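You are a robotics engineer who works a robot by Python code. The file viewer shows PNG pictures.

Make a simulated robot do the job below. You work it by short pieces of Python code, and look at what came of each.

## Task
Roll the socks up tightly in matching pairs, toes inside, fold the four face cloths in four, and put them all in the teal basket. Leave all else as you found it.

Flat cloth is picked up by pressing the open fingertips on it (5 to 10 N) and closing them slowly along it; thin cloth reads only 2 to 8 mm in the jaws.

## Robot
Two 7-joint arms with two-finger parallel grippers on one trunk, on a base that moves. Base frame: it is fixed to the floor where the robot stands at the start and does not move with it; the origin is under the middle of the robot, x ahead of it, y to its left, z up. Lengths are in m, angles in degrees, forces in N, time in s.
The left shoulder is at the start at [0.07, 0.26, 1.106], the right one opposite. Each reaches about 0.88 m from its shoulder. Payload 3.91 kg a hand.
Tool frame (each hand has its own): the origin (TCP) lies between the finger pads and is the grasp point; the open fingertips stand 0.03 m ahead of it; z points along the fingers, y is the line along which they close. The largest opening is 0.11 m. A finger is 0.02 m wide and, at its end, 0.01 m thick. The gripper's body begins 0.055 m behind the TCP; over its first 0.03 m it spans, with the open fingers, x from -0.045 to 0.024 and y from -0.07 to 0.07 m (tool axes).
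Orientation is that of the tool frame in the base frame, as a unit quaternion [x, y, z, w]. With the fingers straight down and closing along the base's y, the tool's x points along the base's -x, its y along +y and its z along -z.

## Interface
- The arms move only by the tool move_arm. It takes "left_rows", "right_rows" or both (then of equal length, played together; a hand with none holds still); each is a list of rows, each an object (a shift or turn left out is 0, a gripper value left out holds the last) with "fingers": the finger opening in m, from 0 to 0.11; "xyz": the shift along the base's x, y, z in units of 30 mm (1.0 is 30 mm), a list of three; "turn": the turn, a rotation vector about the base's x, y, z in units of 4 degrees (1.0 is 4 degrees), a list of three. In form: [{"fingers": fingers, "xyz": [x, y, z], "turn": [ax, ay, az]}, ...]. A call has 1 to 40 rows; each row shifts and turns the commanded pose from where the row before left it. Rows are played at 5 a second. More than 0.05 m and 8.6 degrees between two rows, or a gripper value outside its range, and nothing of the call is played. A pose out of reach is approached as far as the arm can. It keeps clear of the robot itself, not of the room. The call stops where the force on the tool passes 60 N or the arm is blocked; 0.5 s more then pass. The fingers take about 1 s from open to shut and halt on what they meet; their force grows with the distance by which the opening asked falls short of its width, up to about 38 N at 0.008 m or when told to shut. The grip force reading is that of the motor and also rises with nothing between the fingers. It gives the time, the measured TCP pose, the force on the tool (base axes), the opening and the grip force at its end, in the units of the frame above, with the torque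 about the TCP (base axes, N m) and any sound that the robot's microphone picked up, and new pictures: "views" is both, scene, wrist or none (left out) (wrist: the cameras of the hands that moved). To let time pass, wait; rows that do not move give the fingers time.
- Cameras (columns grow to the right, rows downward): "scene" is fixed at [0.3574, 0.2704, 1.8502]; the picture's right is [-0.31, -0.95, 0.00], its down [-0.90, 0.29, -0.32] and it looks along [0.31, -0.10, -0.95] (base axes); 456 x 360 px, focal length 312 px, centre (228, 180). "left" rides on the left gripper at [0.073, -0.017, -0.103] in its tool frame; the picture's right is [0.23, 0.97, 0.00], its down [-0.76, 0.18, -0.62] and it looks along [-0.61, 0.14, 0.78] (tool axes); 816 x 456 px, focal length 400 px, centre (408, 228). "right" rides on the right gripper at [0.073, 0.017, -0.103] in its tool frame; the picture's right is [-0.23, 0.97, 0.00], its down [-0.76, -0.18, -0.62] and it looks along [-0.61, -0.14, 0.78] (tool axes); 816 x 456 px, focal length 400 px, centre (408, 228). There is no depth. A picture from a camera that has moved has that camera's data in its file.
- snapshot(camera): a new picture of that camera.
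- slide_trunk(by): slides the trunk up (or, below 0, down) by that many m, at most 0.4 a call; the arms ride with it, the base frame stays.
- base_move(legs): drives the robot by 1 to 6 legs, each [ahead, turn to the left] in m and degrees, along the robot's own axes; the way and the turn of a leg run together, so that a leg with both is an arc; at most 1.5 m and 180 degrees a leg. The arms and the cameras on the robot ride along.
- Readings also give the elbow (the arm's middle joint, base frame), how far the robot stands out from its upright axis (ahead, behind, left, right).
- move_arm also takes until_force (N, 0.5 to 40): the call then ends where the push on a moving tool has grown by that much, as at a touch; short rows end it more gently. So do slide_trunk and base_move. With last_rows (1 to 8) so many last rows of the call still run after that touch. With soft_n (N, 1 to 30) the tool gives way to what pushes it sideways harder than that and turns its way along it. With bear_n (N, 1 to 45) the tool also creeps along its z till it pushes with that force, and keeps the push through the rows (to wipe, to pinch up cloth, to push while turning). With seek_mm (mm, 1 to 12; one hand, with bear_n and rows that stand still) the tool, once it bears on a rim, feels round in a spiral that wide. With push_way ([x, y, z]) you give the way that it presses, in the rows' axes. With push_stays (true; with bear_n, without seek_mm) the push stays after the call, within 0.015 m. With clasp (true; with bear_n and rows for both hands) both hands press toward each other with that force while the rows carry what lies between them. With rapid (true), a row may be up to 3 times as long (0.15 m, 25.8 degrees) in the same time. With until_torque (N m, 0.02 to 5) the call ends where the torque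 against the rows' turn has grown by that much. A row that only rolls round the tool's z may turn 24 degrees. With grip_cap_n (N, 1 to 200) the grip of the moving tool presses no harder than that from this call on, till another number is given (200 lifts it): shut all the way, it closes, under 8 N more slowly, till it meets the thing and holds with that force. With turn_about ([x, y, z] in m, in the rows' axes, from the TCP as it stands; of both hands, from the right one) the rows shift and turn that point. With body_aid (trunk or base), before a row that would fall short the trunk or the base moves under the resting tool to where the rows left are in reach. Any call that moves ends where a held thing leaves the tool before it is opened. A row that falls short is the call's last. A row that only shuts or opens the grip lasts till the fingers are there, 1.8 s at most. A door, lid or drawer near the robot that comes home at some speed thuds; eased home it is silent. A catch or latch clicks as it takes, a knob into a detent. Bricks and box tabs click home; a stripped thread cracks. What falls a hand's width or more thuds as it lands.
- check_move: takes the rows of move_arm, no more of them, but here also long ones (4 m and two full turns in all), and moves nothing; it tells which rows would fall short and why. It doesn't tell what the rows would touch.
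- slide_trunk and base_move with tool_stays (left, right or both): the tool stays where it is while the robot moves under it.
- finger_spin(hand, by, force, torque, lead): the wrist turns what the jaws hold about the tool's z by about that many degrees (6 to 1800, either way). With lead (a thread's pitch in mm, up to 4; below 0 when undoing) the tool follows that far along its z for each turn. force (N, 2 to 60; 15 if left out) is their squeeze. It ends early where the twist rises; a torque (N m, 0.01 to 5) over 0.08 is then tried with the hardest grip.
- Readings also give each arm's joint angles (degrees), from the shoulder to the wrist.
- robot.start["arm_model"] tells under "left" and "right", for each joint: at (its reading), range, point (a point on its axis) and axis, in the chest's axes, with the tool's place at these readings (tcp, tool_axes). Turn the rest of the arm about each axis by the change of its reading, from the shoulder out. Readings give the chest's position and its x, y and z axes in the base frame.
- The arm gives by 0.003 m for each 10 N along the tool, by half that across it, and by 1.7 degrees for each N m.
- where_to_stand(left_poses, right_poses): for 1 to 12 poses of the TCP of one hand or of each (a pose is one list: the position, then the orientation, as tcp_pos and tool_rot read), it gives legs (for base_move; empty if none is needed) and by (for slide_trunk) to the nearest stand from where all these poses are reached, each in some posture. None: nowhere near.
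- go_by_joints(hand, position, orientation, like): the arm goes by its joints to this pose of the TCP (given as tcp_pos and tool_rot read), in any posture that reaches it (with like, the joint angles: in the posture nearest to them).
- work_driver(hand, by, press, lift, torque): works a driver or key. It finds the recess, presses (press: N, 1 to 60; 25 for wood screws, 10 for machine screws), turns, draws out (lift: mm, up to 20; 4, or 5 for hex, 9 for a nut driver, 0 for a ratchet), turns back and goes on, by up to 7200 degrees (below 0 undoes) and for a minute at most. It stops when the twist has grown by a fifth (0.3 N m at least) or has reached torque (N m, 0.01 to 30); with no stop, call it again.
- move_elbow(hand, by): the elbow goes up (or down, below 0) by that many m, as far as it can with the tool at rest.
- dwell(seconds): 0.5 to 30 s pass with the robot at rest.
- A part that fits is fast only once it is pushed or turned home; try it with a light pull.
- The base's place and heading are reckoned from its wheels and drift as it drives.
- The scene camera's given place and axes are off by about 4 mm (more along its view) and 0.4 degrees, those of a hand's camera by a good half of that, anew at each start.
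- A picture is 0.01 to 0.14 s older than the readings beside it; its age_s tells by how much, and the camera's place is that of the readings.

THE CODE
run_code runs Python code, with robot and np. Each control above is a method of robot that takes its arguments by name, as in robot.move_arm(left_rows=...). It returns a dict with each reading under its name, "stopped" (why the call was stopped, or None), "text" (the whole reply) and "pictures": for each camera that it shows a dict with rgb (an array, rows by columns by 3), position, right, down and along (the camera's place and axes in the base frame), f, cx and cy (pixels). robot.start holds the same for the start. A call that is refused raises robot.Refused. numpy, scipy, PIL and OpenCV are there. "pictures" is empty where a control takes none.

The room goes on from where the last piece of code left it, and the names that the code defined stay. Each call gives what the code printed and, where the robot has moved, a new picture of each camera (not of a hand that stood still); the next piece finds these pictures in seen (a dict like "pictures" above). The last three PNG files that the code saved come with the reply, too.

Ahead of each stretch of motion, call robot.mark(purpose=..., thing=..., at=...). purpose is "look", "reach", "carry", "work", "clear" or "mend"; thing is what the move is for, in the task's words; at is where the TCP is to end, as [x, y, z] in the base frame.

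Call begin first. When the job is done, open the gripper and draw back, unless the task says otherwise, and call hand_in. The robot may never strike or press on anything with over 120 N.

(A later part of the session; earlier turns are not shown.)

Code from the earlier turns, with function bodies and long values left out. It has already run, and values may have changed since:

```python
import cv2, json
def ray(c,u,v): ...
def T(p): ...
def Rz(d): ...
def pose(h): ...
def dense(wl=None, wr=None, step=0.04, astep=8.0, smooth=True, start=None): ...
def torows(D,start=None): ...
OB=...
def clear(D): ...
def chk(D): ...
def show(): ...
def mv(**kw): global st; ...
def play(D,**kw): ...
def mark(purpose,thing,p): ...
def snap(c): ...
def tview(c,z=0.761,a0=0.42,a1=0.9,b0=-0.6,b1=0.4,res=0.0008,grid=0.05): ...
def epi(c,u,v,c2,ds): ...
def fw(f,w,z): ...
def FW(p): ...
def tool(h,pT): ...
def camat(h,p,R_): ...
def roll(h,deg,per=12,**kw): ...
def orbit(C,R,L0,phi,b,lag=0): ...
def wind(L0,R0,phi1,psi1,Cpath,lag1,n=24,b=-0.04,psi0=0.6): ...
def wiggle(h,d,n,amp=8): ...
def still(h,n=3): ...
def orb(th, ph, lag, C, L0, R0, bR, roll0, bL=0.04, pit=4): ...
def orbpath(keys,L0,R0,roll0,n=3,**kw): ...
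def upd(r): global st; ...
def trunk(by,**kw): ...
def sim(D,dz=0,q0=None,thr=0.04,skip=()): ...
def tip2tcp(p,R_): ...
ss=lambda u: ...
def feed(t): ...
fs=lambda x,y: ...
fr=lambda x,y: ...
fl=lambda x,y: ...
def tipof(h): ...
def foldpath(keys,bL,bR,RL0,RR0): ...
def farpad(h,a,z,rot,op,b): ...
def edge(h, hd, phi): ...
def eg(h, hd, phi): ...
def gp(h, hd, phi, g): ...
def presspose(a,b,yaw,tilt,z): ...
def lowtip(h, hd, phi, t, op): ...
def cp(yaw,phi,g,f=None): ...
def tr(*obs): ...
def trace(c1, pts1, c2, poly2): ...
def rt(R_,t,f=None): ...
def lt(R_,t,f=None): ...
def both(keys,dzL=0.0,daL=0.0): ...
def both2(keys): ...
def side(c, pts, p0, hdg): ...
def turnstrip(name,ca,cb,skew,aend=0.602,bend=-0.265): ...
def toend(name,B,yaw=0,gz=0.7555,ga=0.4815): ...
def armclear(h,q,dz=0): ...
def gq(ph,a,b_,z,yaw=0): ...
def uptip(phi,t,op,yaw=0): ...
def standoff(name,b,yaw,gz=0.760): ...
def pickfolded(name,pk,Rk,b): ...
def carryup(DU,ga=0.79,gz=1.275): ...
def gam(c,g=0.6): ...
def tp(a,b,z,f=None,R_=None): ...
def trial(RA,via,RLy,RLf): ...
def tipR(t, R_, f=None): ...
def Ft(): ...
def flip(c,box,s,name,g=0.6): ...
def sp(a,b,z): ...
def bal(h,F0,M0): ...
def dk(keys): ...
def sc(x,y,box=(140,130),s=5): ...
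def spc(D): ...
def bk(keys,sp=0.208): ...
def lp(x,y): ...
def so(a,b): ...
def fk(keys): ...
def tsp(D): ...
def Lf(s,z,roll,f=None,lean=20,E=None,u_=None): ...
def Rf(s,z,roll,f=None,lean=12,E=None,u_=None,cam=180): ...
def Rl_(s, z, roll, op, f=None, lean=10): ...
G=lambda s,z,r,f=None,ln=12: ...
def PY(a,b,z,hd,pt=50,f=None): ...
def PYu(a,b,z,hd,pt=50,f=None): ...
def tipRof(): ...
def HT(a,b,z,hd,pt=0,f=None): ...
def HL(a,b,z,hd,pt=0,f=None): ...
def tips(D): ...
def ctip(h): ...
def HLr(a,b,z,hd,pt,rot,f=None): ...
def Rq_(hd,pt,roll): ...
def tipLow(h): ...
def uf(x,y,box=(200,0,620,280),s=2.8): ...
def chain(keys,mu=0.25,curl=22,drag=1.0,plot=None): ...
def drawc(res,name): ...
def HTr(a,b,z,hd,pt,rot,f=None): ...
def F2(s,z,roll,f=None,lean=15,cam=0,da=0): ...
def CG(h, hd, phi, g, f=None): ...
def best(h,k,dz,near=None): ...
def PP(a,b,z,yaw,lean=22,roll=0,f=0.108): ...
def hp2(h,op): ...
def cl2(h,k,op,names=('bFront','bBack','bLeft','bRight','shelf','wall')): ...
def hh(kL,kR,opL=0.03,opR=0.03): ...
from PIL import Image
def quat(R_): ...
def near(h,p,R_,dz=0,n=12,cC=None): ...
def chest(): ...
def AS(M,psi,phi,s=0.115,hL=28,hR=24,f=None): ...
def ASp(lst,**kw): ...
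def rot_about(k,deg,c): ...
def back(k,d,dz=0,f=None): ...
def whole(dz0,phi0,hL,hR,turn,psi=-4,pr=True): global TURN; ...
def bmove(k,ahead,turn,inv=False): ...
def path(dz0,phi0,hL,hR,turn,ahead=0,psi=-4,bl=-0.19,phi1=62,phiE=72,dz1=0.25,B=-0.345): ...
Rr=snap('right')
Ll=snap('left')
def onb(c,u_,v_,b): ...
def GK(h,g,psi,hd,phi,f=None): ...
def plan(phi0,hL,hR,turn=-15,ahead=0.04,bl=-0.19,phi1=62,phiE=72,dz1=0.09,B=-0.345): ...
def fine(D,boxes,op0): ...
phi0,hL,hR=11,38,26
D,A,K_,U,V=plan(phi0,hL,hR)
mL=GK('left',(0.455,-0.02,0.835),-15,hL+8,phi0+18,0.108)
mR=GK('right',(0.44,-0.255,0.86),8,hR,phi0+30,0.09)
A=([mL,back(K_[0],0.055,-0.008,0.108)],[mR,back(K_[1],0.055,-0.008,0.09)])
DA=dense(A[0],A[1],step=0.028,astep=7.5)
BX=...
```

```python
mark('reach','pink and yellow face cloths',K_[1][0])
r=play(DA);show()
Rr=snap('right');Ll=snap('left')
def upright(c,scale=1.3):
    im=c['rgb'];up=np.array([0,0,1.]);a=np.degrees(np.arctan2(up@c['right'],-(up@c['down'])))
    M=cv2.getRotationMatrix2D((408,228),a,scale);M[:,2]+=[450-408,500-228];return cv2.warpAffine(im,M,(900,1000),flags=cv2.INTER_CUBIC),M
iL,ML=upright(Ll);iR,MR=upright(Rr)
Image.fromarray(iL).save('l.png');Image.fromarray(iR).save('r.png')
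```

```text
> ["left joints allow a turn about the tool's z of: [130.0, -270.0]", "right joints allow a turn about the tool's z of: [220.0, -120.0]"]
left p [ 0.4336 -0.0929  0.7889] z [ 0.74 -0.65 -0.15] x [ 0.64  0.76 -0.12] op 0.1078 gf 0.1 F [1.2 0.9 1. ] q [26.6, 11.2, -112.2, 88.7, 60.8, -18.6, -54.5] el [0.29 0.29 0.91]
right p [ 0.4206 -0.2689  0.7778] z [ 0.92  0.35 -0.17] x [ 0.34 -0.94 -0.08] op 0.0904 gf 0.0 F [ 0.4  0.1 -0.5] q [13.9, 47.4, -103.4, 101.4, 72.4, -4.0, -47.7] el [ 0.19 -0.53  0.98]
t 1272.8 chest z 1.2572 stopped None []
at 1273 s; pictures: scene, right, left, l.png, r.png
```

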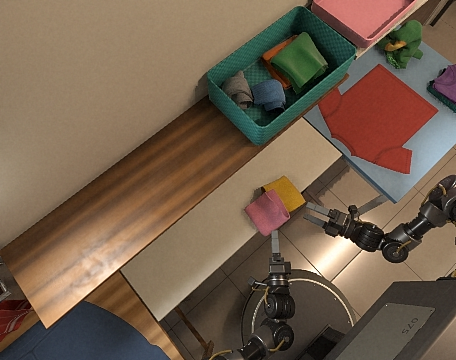

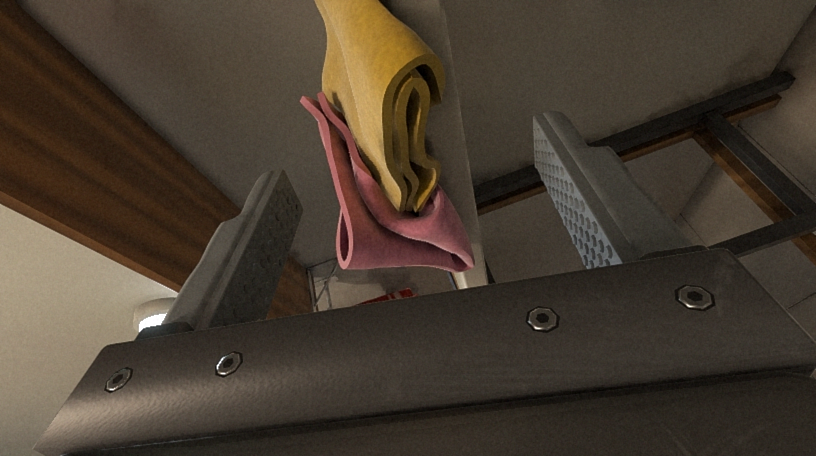

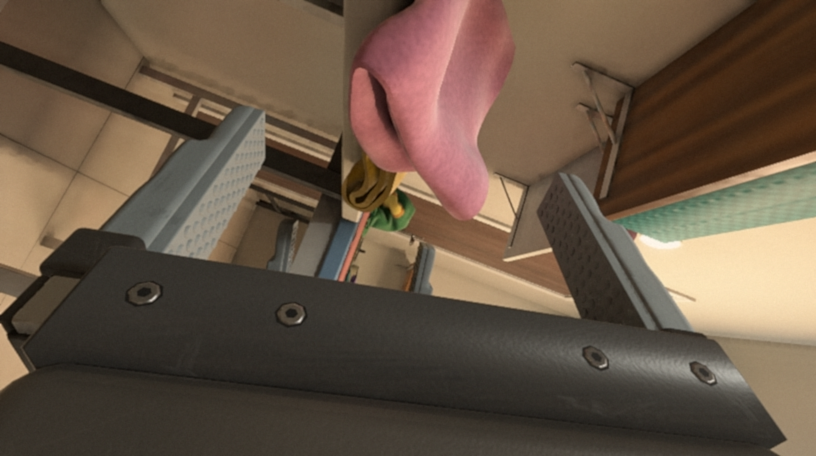

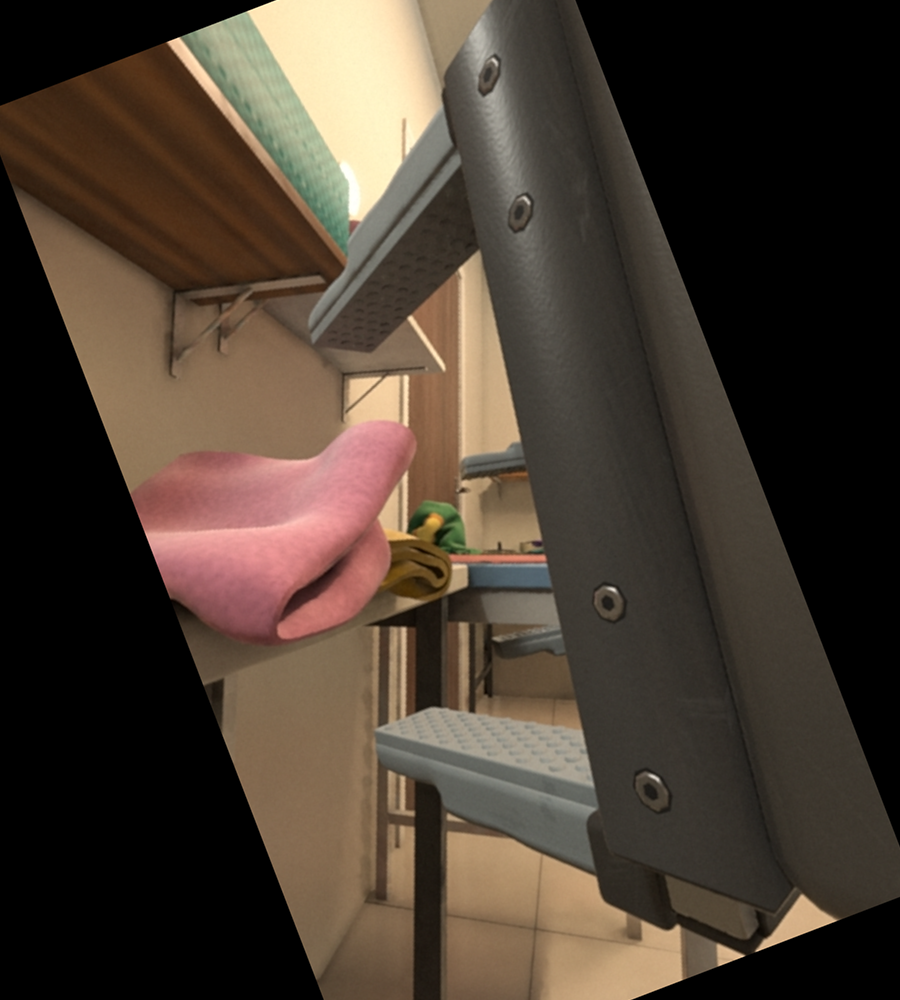

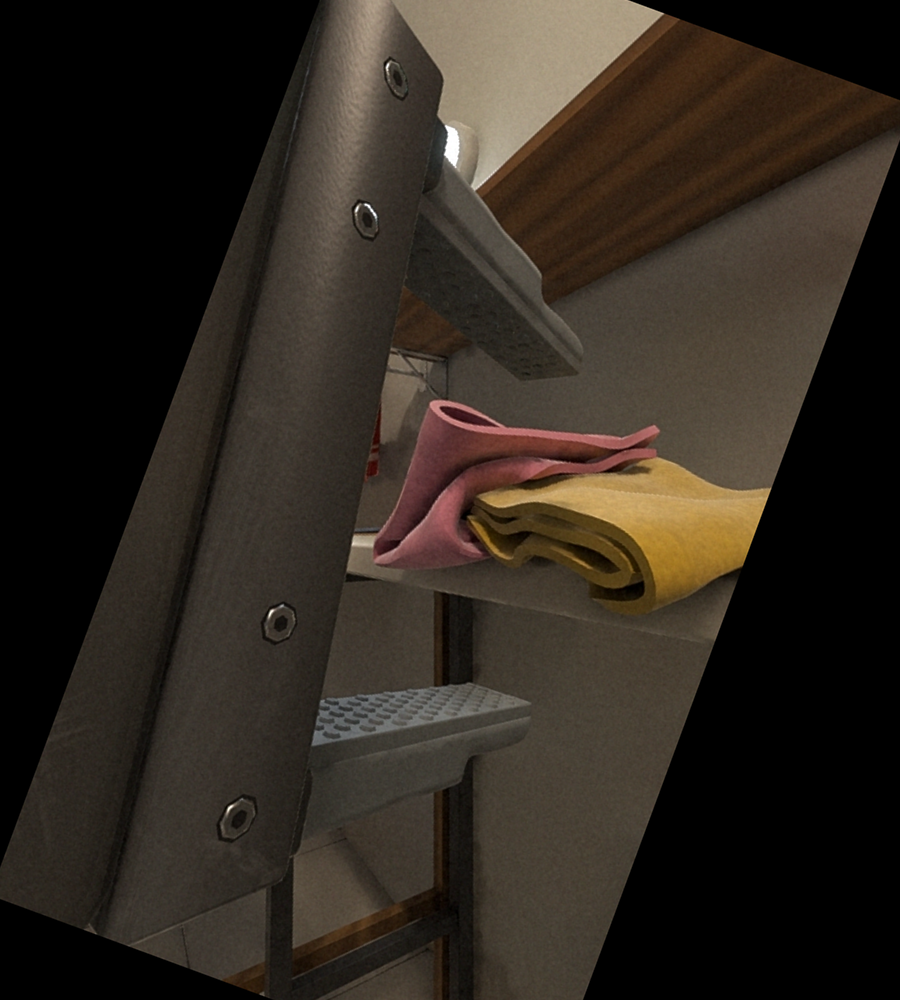

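```python
def ona(c,u_,v_,a):
    o,d=ray(c,u_,v_);o=T(o);d=T(d);return (o+d*(a-o[0])/d[0]).round(4)
print('pink crease low',tr((Ll,357,70),(Rr,470,268)))
print('pink top end',tr((Ll,470,218),(Rr,345,268)))
for uv in((352,120),(360,148),(378,167),(400,172),(413,168)):print('L lower tube sil',uv,[onb(Ll,*uv,b).tolist() for b in(-0.12,-0.14,-0.16)])
for uv in((440,252),(410,238),(385,228),(365,210)):print('R lower tube top',uv,[onb(Rr,*uv,b).tolist() for b in(-0.12,-0.14,-0.16,-0.18)])
for nm,uv in dict(ycorner=(402,209),ycorner2=(417,211),ycrease=(428,56),ytop=(385,85),ymid=(385,150),ylow=(438,178),ylow2=(424,145),y4=(443,104)).items():print(nm,ona(Rr,*uv,0.472),ona(Rr,*uv,0.482))
S=snap('scene');Image.fromarray(tview(S,0.79,0.38,0.68,-0.36,-0.04,0.0004,0.02)).save('s.png')
c=Rr['rgb'][30:290,280:500];Image.fromarray(np.rot90(cv2.resize(c,None,fx=4,fy=4,interpolation=cv2.INTER_CUBIC),-1)).save('r.png')
```

```text
pink crease low (array([ 0.4735, -0.0968,  0.7568]), [0.0002, 0.0002])
pink top end (array([ 0.4636, -0.1757,  0.8288]), [0.0005, 0.0005])
L lower tube sil (352, 120) [[0.4661, -0.12, 0.7586], [0.4749, -0.14, 0.7558], [0.4836, -0.16, 0.753]]
L lower tube sil (360, 148) [[0.4565, -0.12, 0.7656], [0.464, -0.14, 0.7637], [0.4715, -0.16, 0.7619]]
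L lower tube sil (378, 167) [[0.452, -0.12, 0.7748], [0.4589, -0.14, 0.7741], [0.4657, -0.16, 0.7735]]
L lower tube sil (400, 172) [[0.4534, -0.12, 0.7834], [0.4605, -0.14, 0.784], [0.4675, -0.16, 0.7845]]
L lower tube sil (413, 168) [[0.457, -0.12, 0.7877], [0.4645, -0.14, 0.7888], [0.472, -0.16, 0.7898]]
R lower tube top (440, 252) [[0.4824, -0.12, 0.7735], [0.4716, -0.14, 0.7735], [0.4609, -0.16, 0.7735], [0.4501, -0.18, 0.7734]]
R lower tube top (410, 238) [[0.5021, -0.12, 0.7908], [0.4898, -0.14, 0.7894], [0.4775, -0.16, 0.788], [0.4652, -0.18, 0.7867]]
R lower tube top (385, 228) [[0.5183, -0.12, 0.8067], [0.5047, -0.14, 0.8041], [0.4911, -0.16, 0.8014], [0.4775, -0.18, 0.7988]]
R lower tube top (365, 210) [[0.5414, -0.12, 0.8182], [0.526, -0.14, 0.8146], [0.5106, -0.16, 0.8111], [0.4952, -0.18, 0.8076]]
ycorner [ 0.472  -0.1995  0.7846] [ 0.482  -0.1857  0.7855]
ycorner2 [ 0.472  -0.1929  0.7775] [ 0.482  -0.1786  0.7778]
ycrease [ 0.472  -0.2818  0.7531] [ 0.482  -0.2746  0.7515]
ytop [ 0.472  -0.277   0.7711] [ 0.482  -0.2693  0.771 ]
ymid [ 0.472  -0.2454  0.7806] [ 0.482  -0.2352  0.7812]
ylow [ 0.472  -0.2137  0.7615] [ 0.482  -0.201   0.7606]
ylow2 [ 0.472  -0.2396  0.7636] [ 0.482  -0.229   0.7628]
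y4 [ 0.472  -0.2581  0.7514] [ 0.482  -0.249   0.7496]
at 1273 s; pictures: s.png, r.png
```

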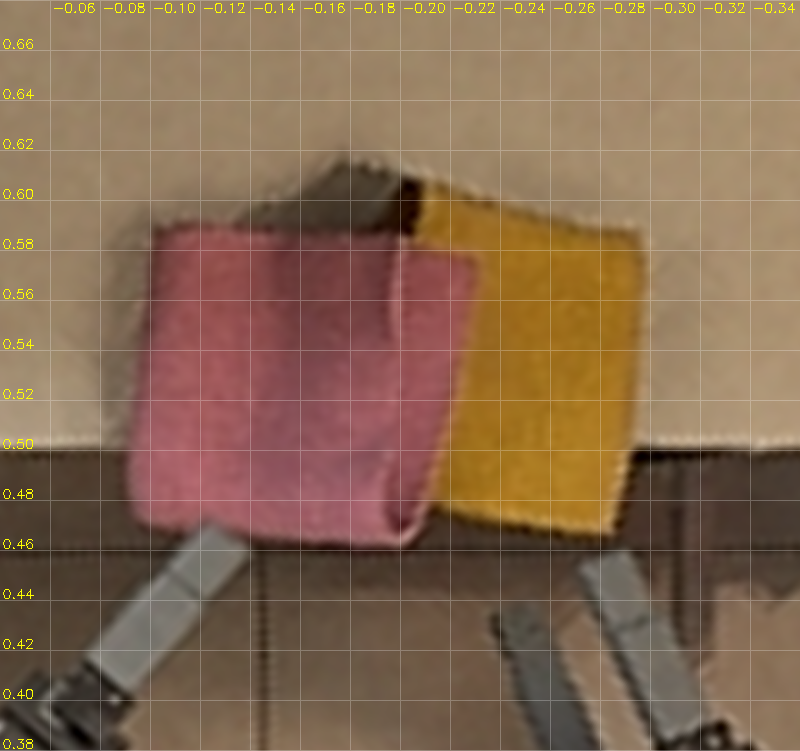

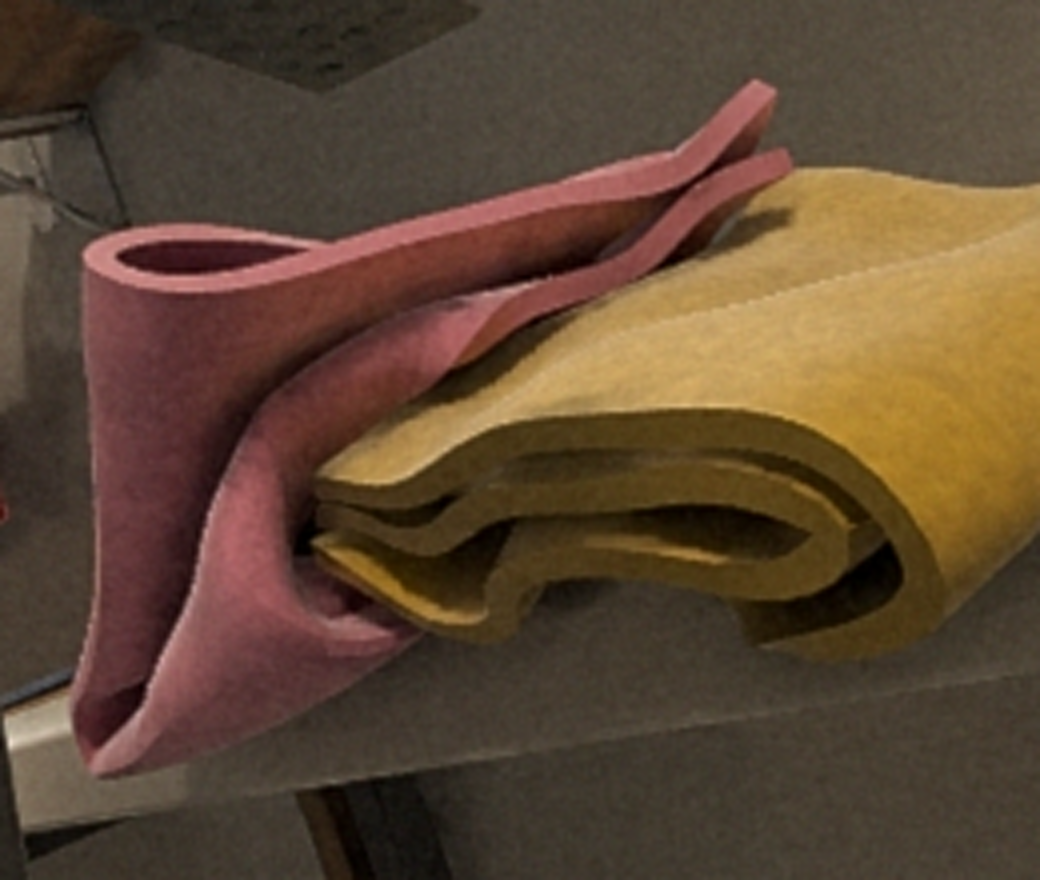

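```python
kL=GK('left',(0.489,-0.136,0.785),-3,hL,phi0,0.108);kR=GK('right',(0.487,-0.244,0.773),-6,hR,phi0,0.08)
D=dense([kL],[kR],step=0.014);print(fine(D,{'table':OB['table']},{'left':0.108,'right':0.09}))
play(D);show()
Rr=snap('right');Ll=snap('left')
iL,ML=upright(Ll);iR,MR=upright(Rr)
Image.fromarray(np.hstack([iL[150:850,100:800],iR[150:850,100:800]])).save('l.png')
```

```text
{('left', 'table'): (0.023, 3), ('right', 'table'): (0.021, 3)}
  > ["left joints allow a turn about the tool's z of: [140.0, -260.0]", "right joints allow a turn about the tool's z of: [230.0, -130.0]"]
left p [ 0.4762 -0.1249  0.788 ] z [ 0.74 -0.65 -0.15] x [ 0.64  0.76 -0.12] op 0.1078 gf 0.2 F [0.8 0.8 0.6] q [29.3, 6.8, -108.6, 81.1, 54.5, -19.3, -48.4] el [0.31 0.26 0.92]
right p [ 0.4706 -0.2498  0.7764] z [ 0.93  0.34 -0.17] x [ 0.33 -0.94 -0.08] op 0.0806 gf 0.0 F [ 0.2  0.2 -0.5] q [15.5, 44.5, -95.8, 98.6, 64.6, -6.9, -46.9] el [ 0.2  -0.51  0.97]
t 1274.2 chest z 1.2565 stopped None []
at 1274 s; pictures: scene, right, left, l.png
```

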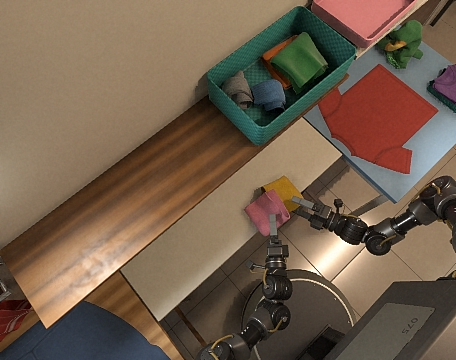

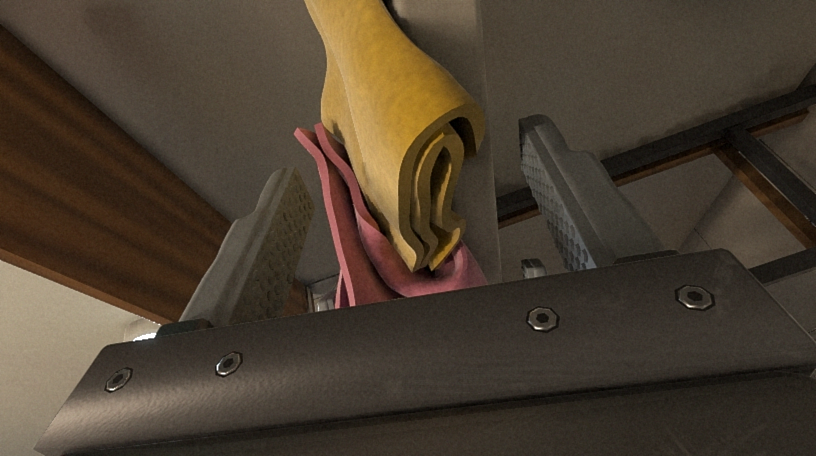

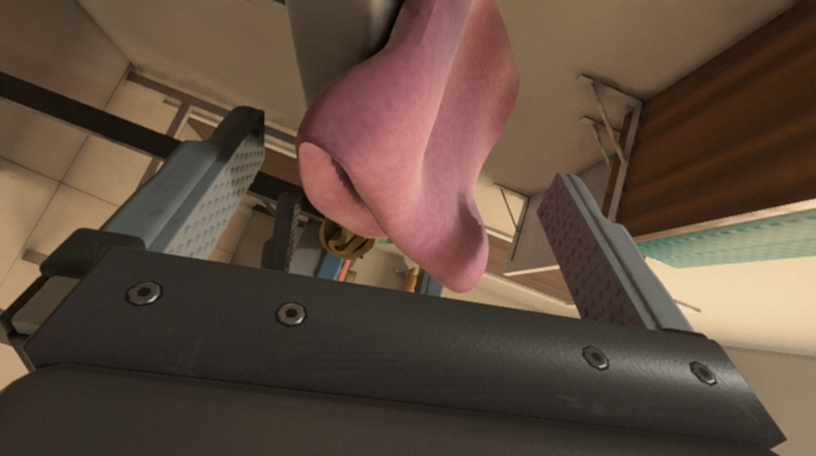

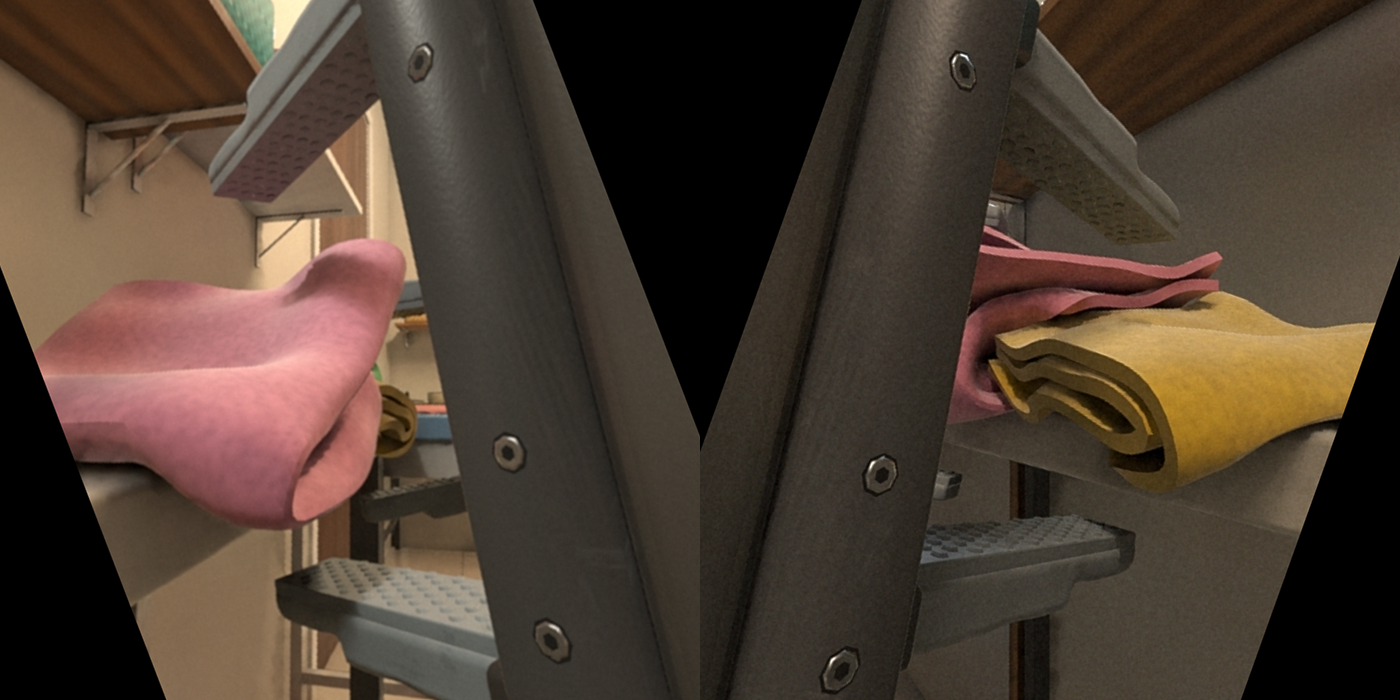

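```python
mark('carry','pink and yellow face cloths',(0.715,-0.345,1.19))
n=6
rl=[{'fingers':0.108*(1-(i+1)/n)} for i in range(n)]+[{'fingers':0.0},{}]
rr=[{'fingers':0.08*(1-(i+1)/n)} for i in range(n)]+[{'fingers':0.0},{}]
mv(left_rows=rl,right_rows=rr,grip_cap_n=200);show()
Rr=snap('right');Ll=snap('left')
iL,ML=upright(Ll);iR,MR=upright(Rr)
Image.fromarray(np.hstack([iL[150:850,100:800],iR[150:850,100:800]])).save('l.png')
S=snap('scene');Image.fromarray(tview(S,0.79,0.38,0.68,-0.36,-0.04,0.0004,0.02)).save('s.png')
```

```text
> ["left joints allow a turn about the tool's z of: [140.0, -260.0]", "right joints allow a turn about the tool's z of: [230.0, -130.0]"]
left p [ 0.4763 -0.1251  0.7882] z [ 0.74 -0.65 -0.15] x [ 0.64  0.76 -0.12] op 0.0095 gf 38.1 F [1.  1.3 1. ] q [29.4, 6.9, -108.4, 81.4, 54.3, -19.7, -48.7] el [0.31 0.26 0.92]
right p [ 0.4706 -0.2501  0.7762] z [ 0.93  0.34 -0.17] x [ 0.33 -0.94 -0.08] op 0.0105 gf 32.2 F [ 0.4  0.  -0.3] q [15.4, 44.5, -95.7, 98.6, 64.6, -6.9, -46.6] el [ 0.2  -0.52  0.97]
t 1282.9 chest z 1.2565 stopped None []
at 1283 s; pictures: scene, right, left, l.png, s.png
```

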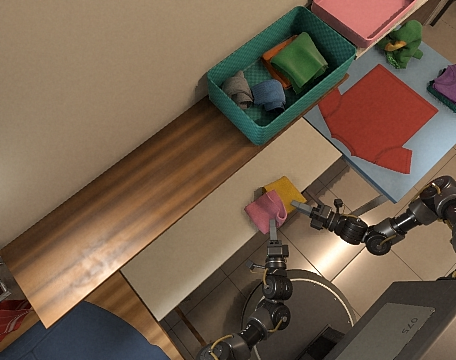

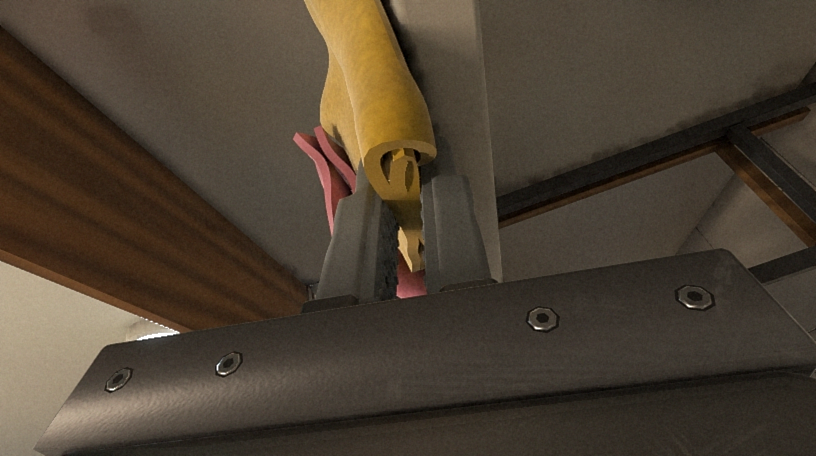

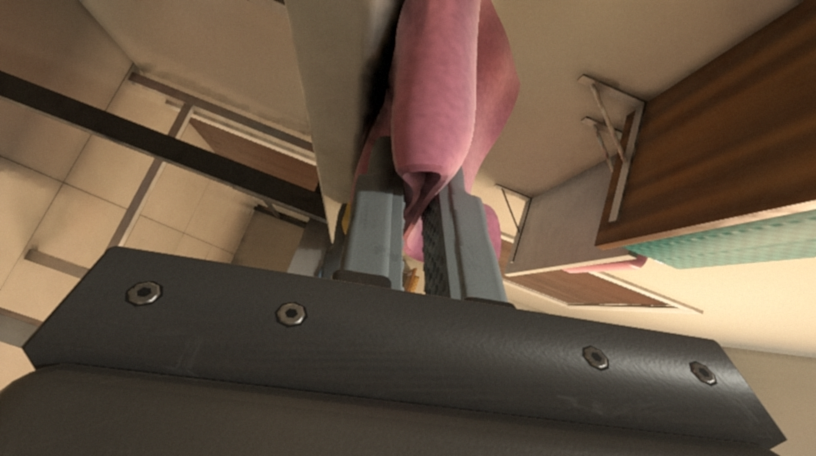

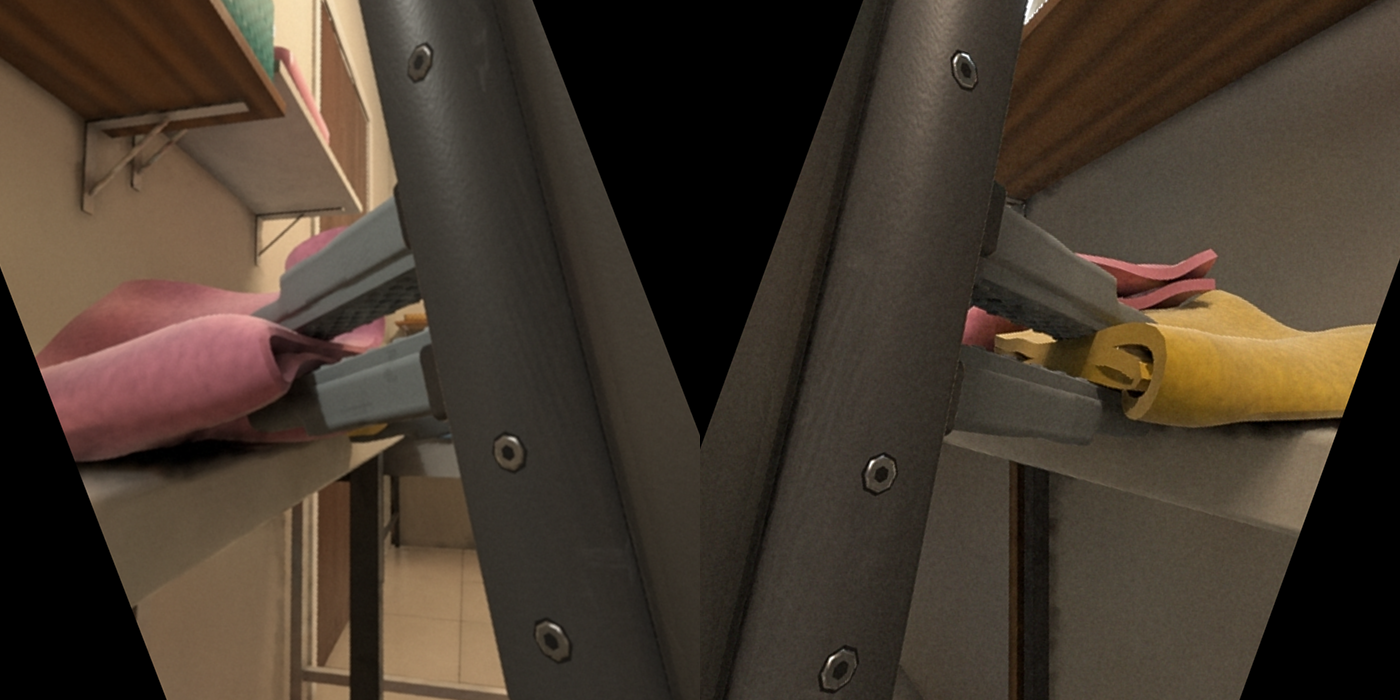

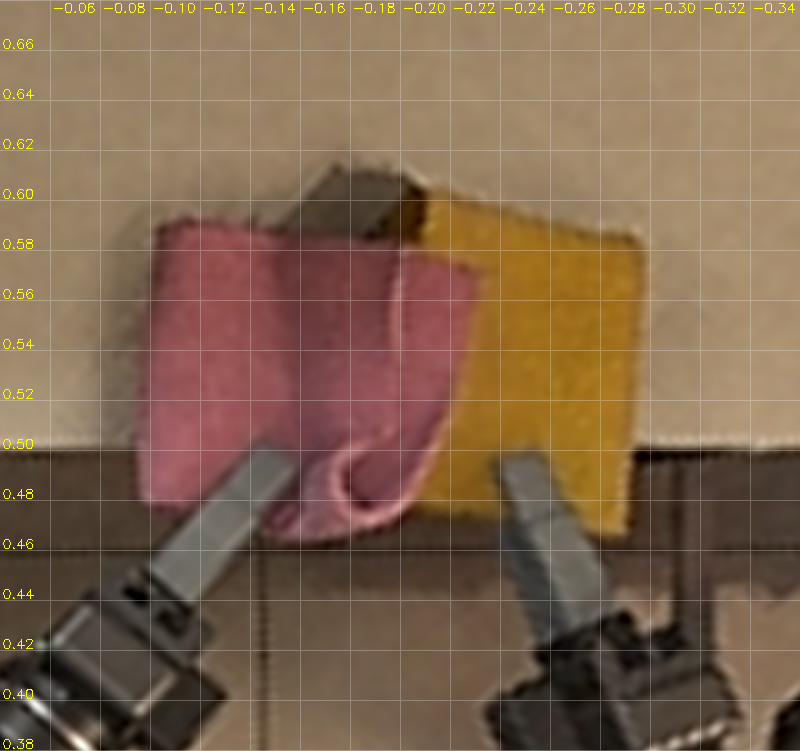

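```python
kw=dict(hL=hL,hR=hR,s=0.112)
def whole2(aU=0.51,zU=1.2,turn=-15,ahead=0.04,dz1=0.09,B=-0.345,phi1=62,phiE=72,bl=-0.19):
    U=ASp([((0.487,-0.19,0.805),-3,20),((0.50,-0.19,0.865),0,42),((aU,bl,0.98),4,phi1),((aU,bl,zU),8,phi1)],**kw)
    V=ASp([((0.60,B,1.36),0,phi1),((0.76,B,1.345),0,phi1),((0.78,B,1.28),0,(phi1+phiE)/2),((0.75,B,1.225),0,phiE-2),((0.715,B,1.185),0,phiE),((0.715,B,1.30),0,phiE)],**kw)
    tf=lambda k:(bmove(k,ahead,turn,True)[0]-[0,0,dz1],bmove(k,ahead,turn,True)[1],None)
    DU=dense(U[0],U[1],step=0.025,astep=6)
    D={'left':DU['left']+[tf(k) for k in V[0]],'right':DU['right']+[tf(k) for k in V[1]]}
    return DU,D,U,V
for aU,zU,bl in((0.51,1.2,-0.19),(0.52,1.15,-0.19),(0.52,1.15,-0.17),(0.53,1.0,-0.18)):
    DU,D,U,V=whole2(aU,zU,bl=bl);print(aU,zU,bl,len(DU['left']),clear(DU),robot.check_move(**torows(D))['text'][:400]);sim(DU)
```

```text
0.51 1.2 -0.19 19 {} every row is in reach
left q [104.   0. -70. 119. -84. -21. 117.] el [0.49 0.22 1.36] err 0.0 margin 0 {'table': (0.026, 0)}
right q [116.  61. -83. 132. -67.  15.  68.] el [ 0.32 -0.59  1.35] err 0.0 margin 6 {'table': (0.02, 0)}
0.52 1.15 -0.19 18 {} every row is in reach
left q [ 97.   0. -72. 119. -84. -28. 114.] el [0.5  0.22 1.31] err 0.0 margin 0 {'table': (0.025, 0)}
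right q [109.  62. -86. 133. -63.   8.  64.] el [ 0.32 -0.59  1.33] err 0.0 margin 9 {'table': (0.02, 0)}
0.52 1.15 -0.17 18 {} every row is in reach
left q [ 97.   3. -72. 122. -84. -27. 114.] el [0.5  0.24 1.31] err 0.0 margin 0 {'table': (0.025, 0)}
right q [110.  59. -87. 134. -62.   6.  68.] el [ 0.34 -0.58  1.33] err 0.0 margin 8 {'table': (0.02, 0)}
0.53 1.0 -0.18 12 {} every row is in reach
left q [ 65.   3. -68. 115. -84. -51.  89.] el [0.48 0.24 1.11] err 0.0 margin 0 {'table': (0.025, 0)}
right q [ 88.  61. -94. 130. -49. -13.  48.] el [ 0.34 -0.59  1.25] err 0.0 margin 11 {'table': (0.019, 0)}
at 1283 s; pictures: scene
```

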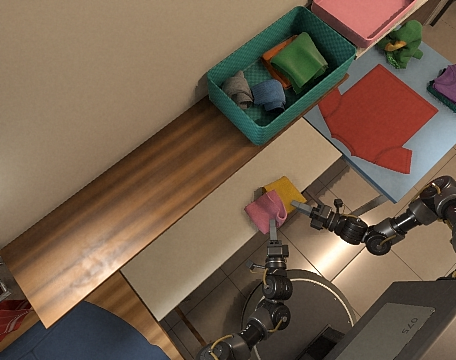

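```python
DU,D,U,V=whole2(0.515,1.2,phi1=58)
print(robot.check_move(**torows(D))['text'][:300]);sim(DU)
D1={h:o[:10] for h,o in DU.items()};D2={h:o[10:] for h,o in DU.items()}
play(D1);show()
def look2():
    global Rr,Ll,S
    Rr=snap('right');Ll=snap('left');S=snap('scene')
    iL,ML=upright(Ll,1.0);iR,MR=upright(Rr,1.0)
    Image.fromarray(np.hstack([iL[100:900,50:850],iR[100:900,50:850]])).save('l.png')
    Image.fromarray(cv2.resize(S['rgb'][0:300,150:450],None,fx=3.5,fy=3.5,interpolation=cv2.INTER_CUBIC)).save('s.png')
look2()
```

```text
every row is in reach
left q [106.  -0. -72. 119. -84. -24. 117.] el [0.49 0.22 1.37] err 0.0 margin 0 {'table': (0.026, 0)}
right q [115.  62. -83. 134. -65.  11.  67.] el [ 0.31 -0.59  1.35] err 0.0 margin 5 {'table': (0.02, 0)}
  > ["left joints allow a turn about the tool's z of: [280.0, -100.0]", "right joints allow a turn about the tool's z of: [120.0, -210.0]"]
left p [ 0.5019 -0.1227  0.9882] z [ 0.47 -0.58 -0.66] x [ 0.28  0.81 -0.52] op 0.0092 gf 38.1 F [ 1.2 -0.1  0.2] q [53.4, 1.7, -62.2, 114.8, -82.8, -59.2, 71.7] el [0.44 0.23 1.04]
right p [ 0.5093 -0.2548  0.99  ] z [ 0.45  0.47 -0.76] x [ 0.3  -0.88 -0.37] op 0.0102 gf 31.3 F [-0.2 -0.2 -0.2] q [81.6, 65.3, -96.2, 135.3, -41.6, -24.5, 44.1] el [ 0.31 -0.6   1.23]
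t 1285.8 chest z 1.257 stopped None []
at 1286 s; pictures: scene, right, left, l.png, s.png
```

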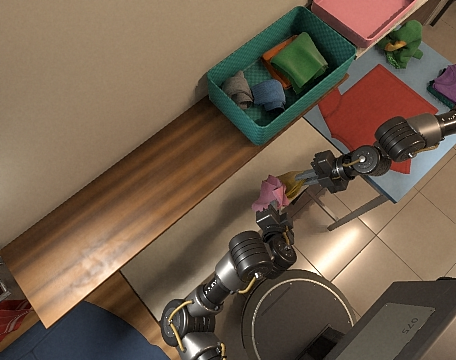

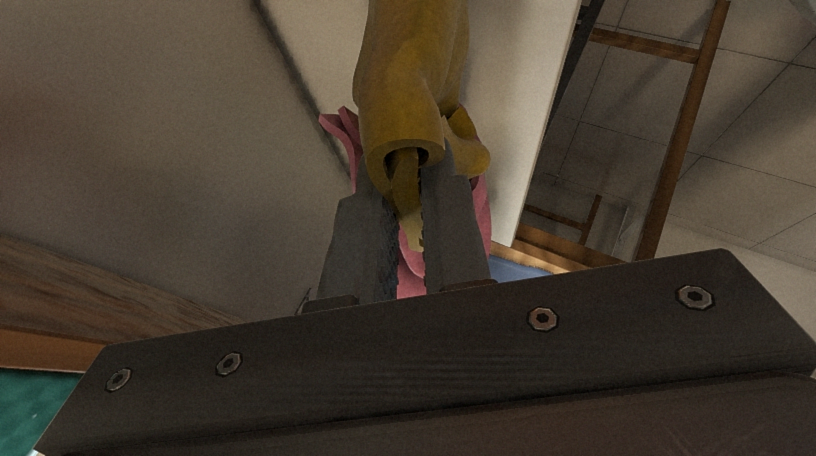

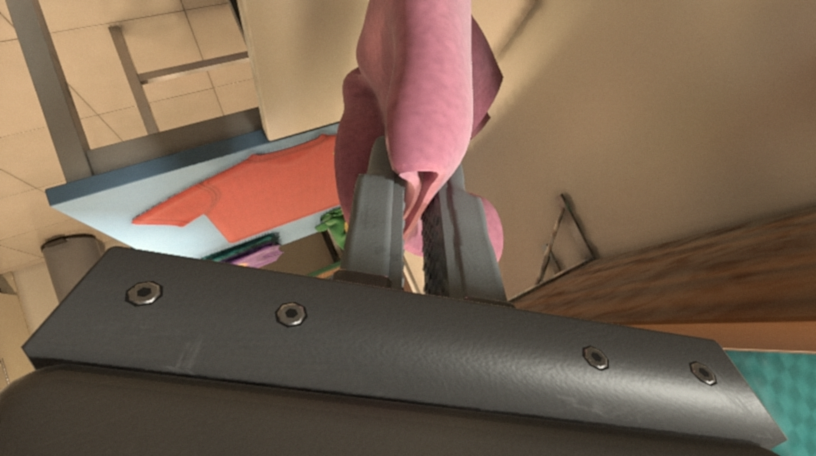

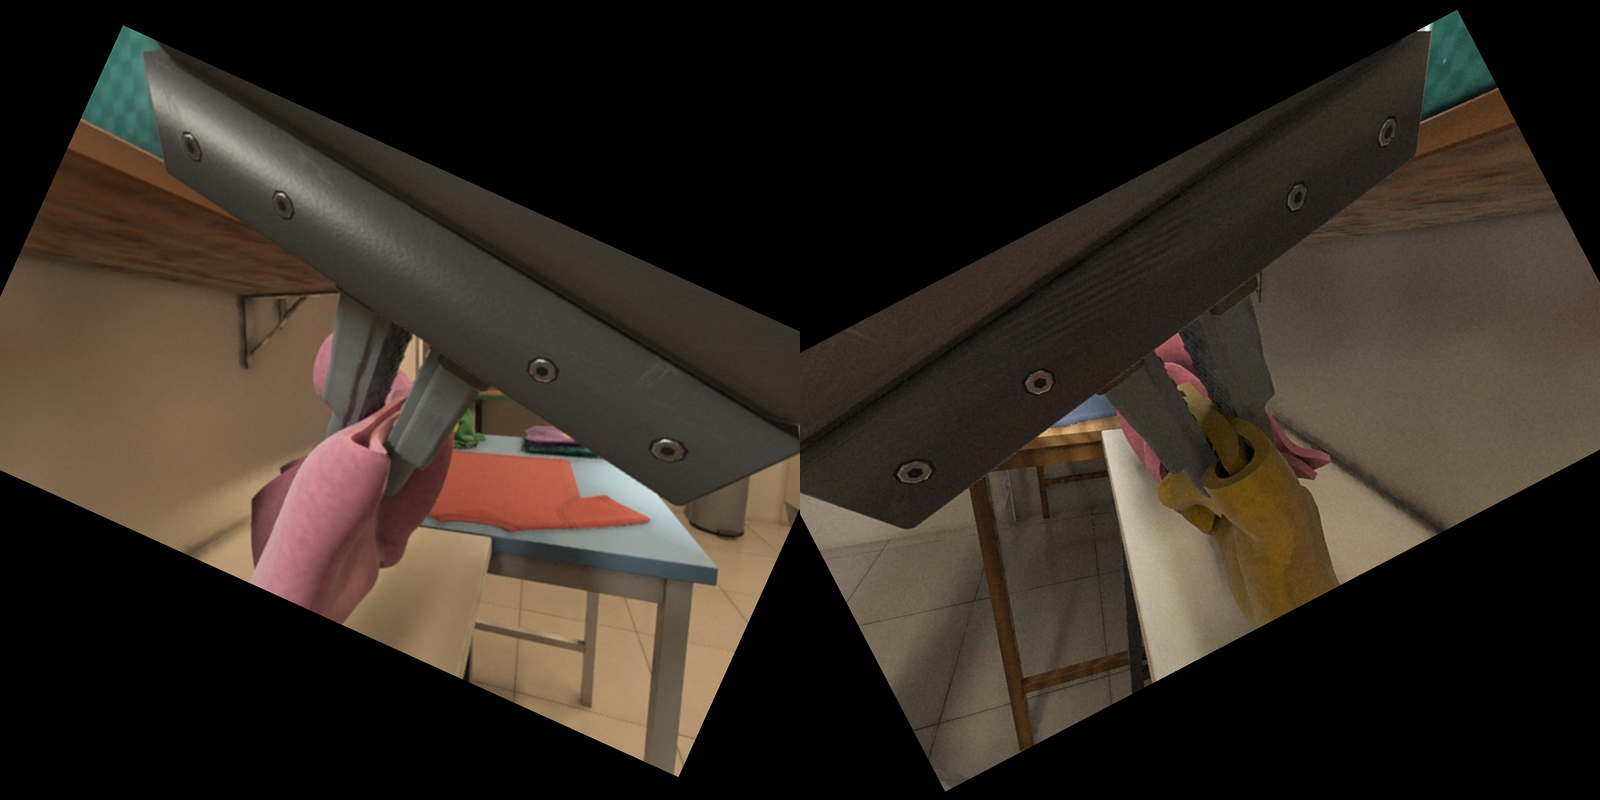

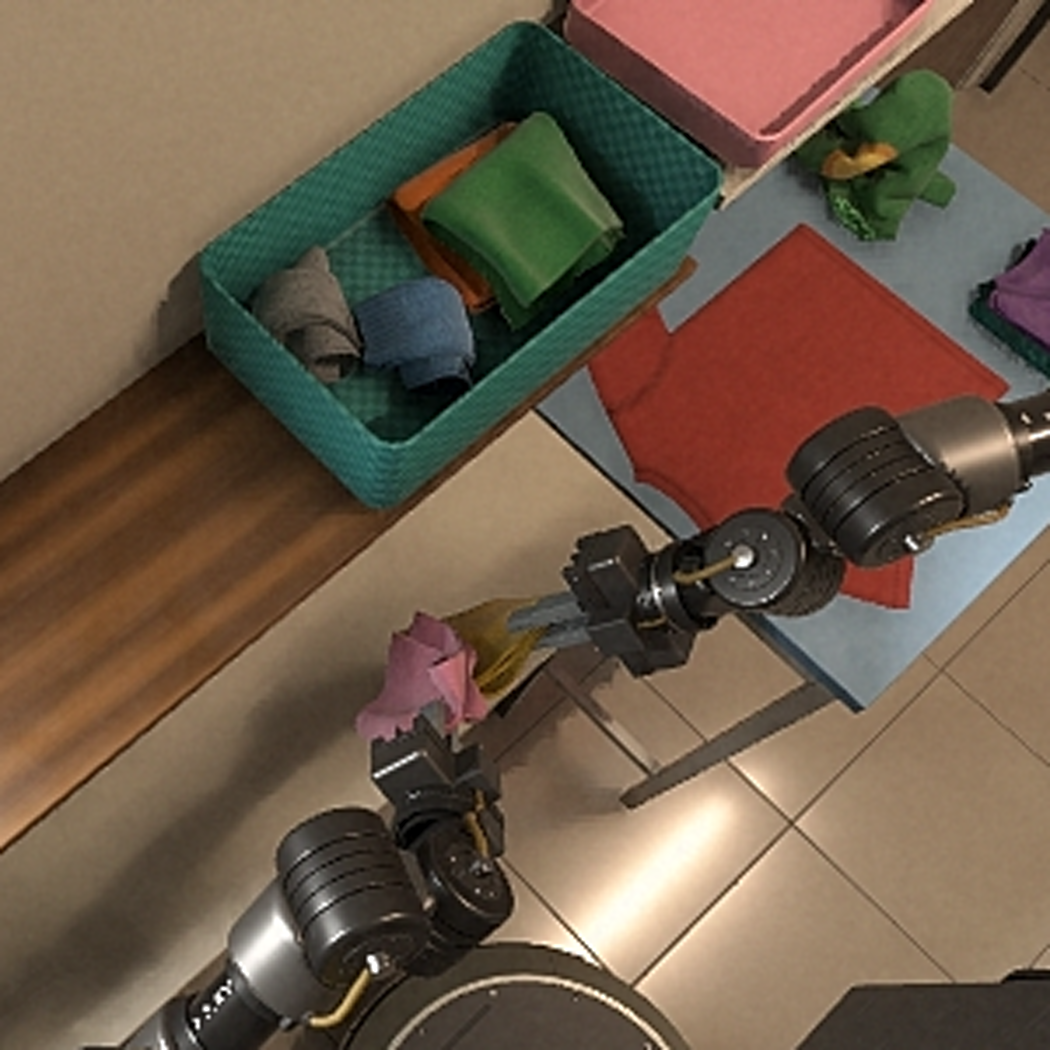

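```python
r=play(D2)
if not r['stopped']:
    r=trunk(0.09)
show()
S0=snap('scene');pL0=pose('left');pR0=pose('right')
if not r['stopped']:
    r=upd(robot.base_move(legs=[[0.04,-15]]));print(r['robot x, y, heading']);show()
look2()
```

```text
> ["left joints allow a turn about the tool's z of: [290.0, -50.0]", "right joints allow a turn about the tool's z of: [100.0, -230.0]"]
  > ['trunk travel left (down, up): [-0.857, 0.083]']
left p [ 0.4976 -0.1249  1.3004] z [ 0.49 -0.56 -0.67] x [ 0.22  0.82 -0.53] op 0.0092 gf 37.7 F [1.1 0.3 0.9] q [113.8, 1.8, -82.5, 120.5, -70.7, -21.7, 118.3] el [0.47 0.23 1.5 ]
right p [ 0.5151 -0.2543  1.3021] z [ 0.41  0.5  -0.76] x [ 0.35 -0.86 -0.38] op 0.0102 gf 31.8 F [-0.1 -0.5 -0.4] q [115.4, 62.7, -83.5, 134.1, -64.8, 11.0, 67.1] el [ 0.31 -0.59  1.44]
t 1290.9 chest z 1.3477 stopped None []
  > ['trunk travel left (down, up): [-0.858, 0.082]']
[0.1, 0.0237, 8.5]
left p [ 0.4929 -0.2381  1.3013] z [ 0.34 -0.66 -0.67] x [ 0.42  0.74 -0.52] op 0.0092 gf 37.4 F [0.5 0.4 0.2] q [113.9, 1.7, -82.6, 120.4, -70.8, -21.9, 118.4] el [0.56 0.11 1.5 ]
right p [ 0.4761 -0.3666  1.3034] z [ 0.52  0.38 -0.76] x [ 0.12 -0.92 -0.37] op 0.0102 gf 31.6 F [-0.2 -0.4 -0.1] q [115.6, 62.5, -83.4, 134.1, -65.0, 11.1, 67.1] el [ 0.19 -0.64  1.44]
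t 1293.0 chest z 1.3477 stopped None []
at 1293 s; pictures: scene, right, left, l.png, s.png
```

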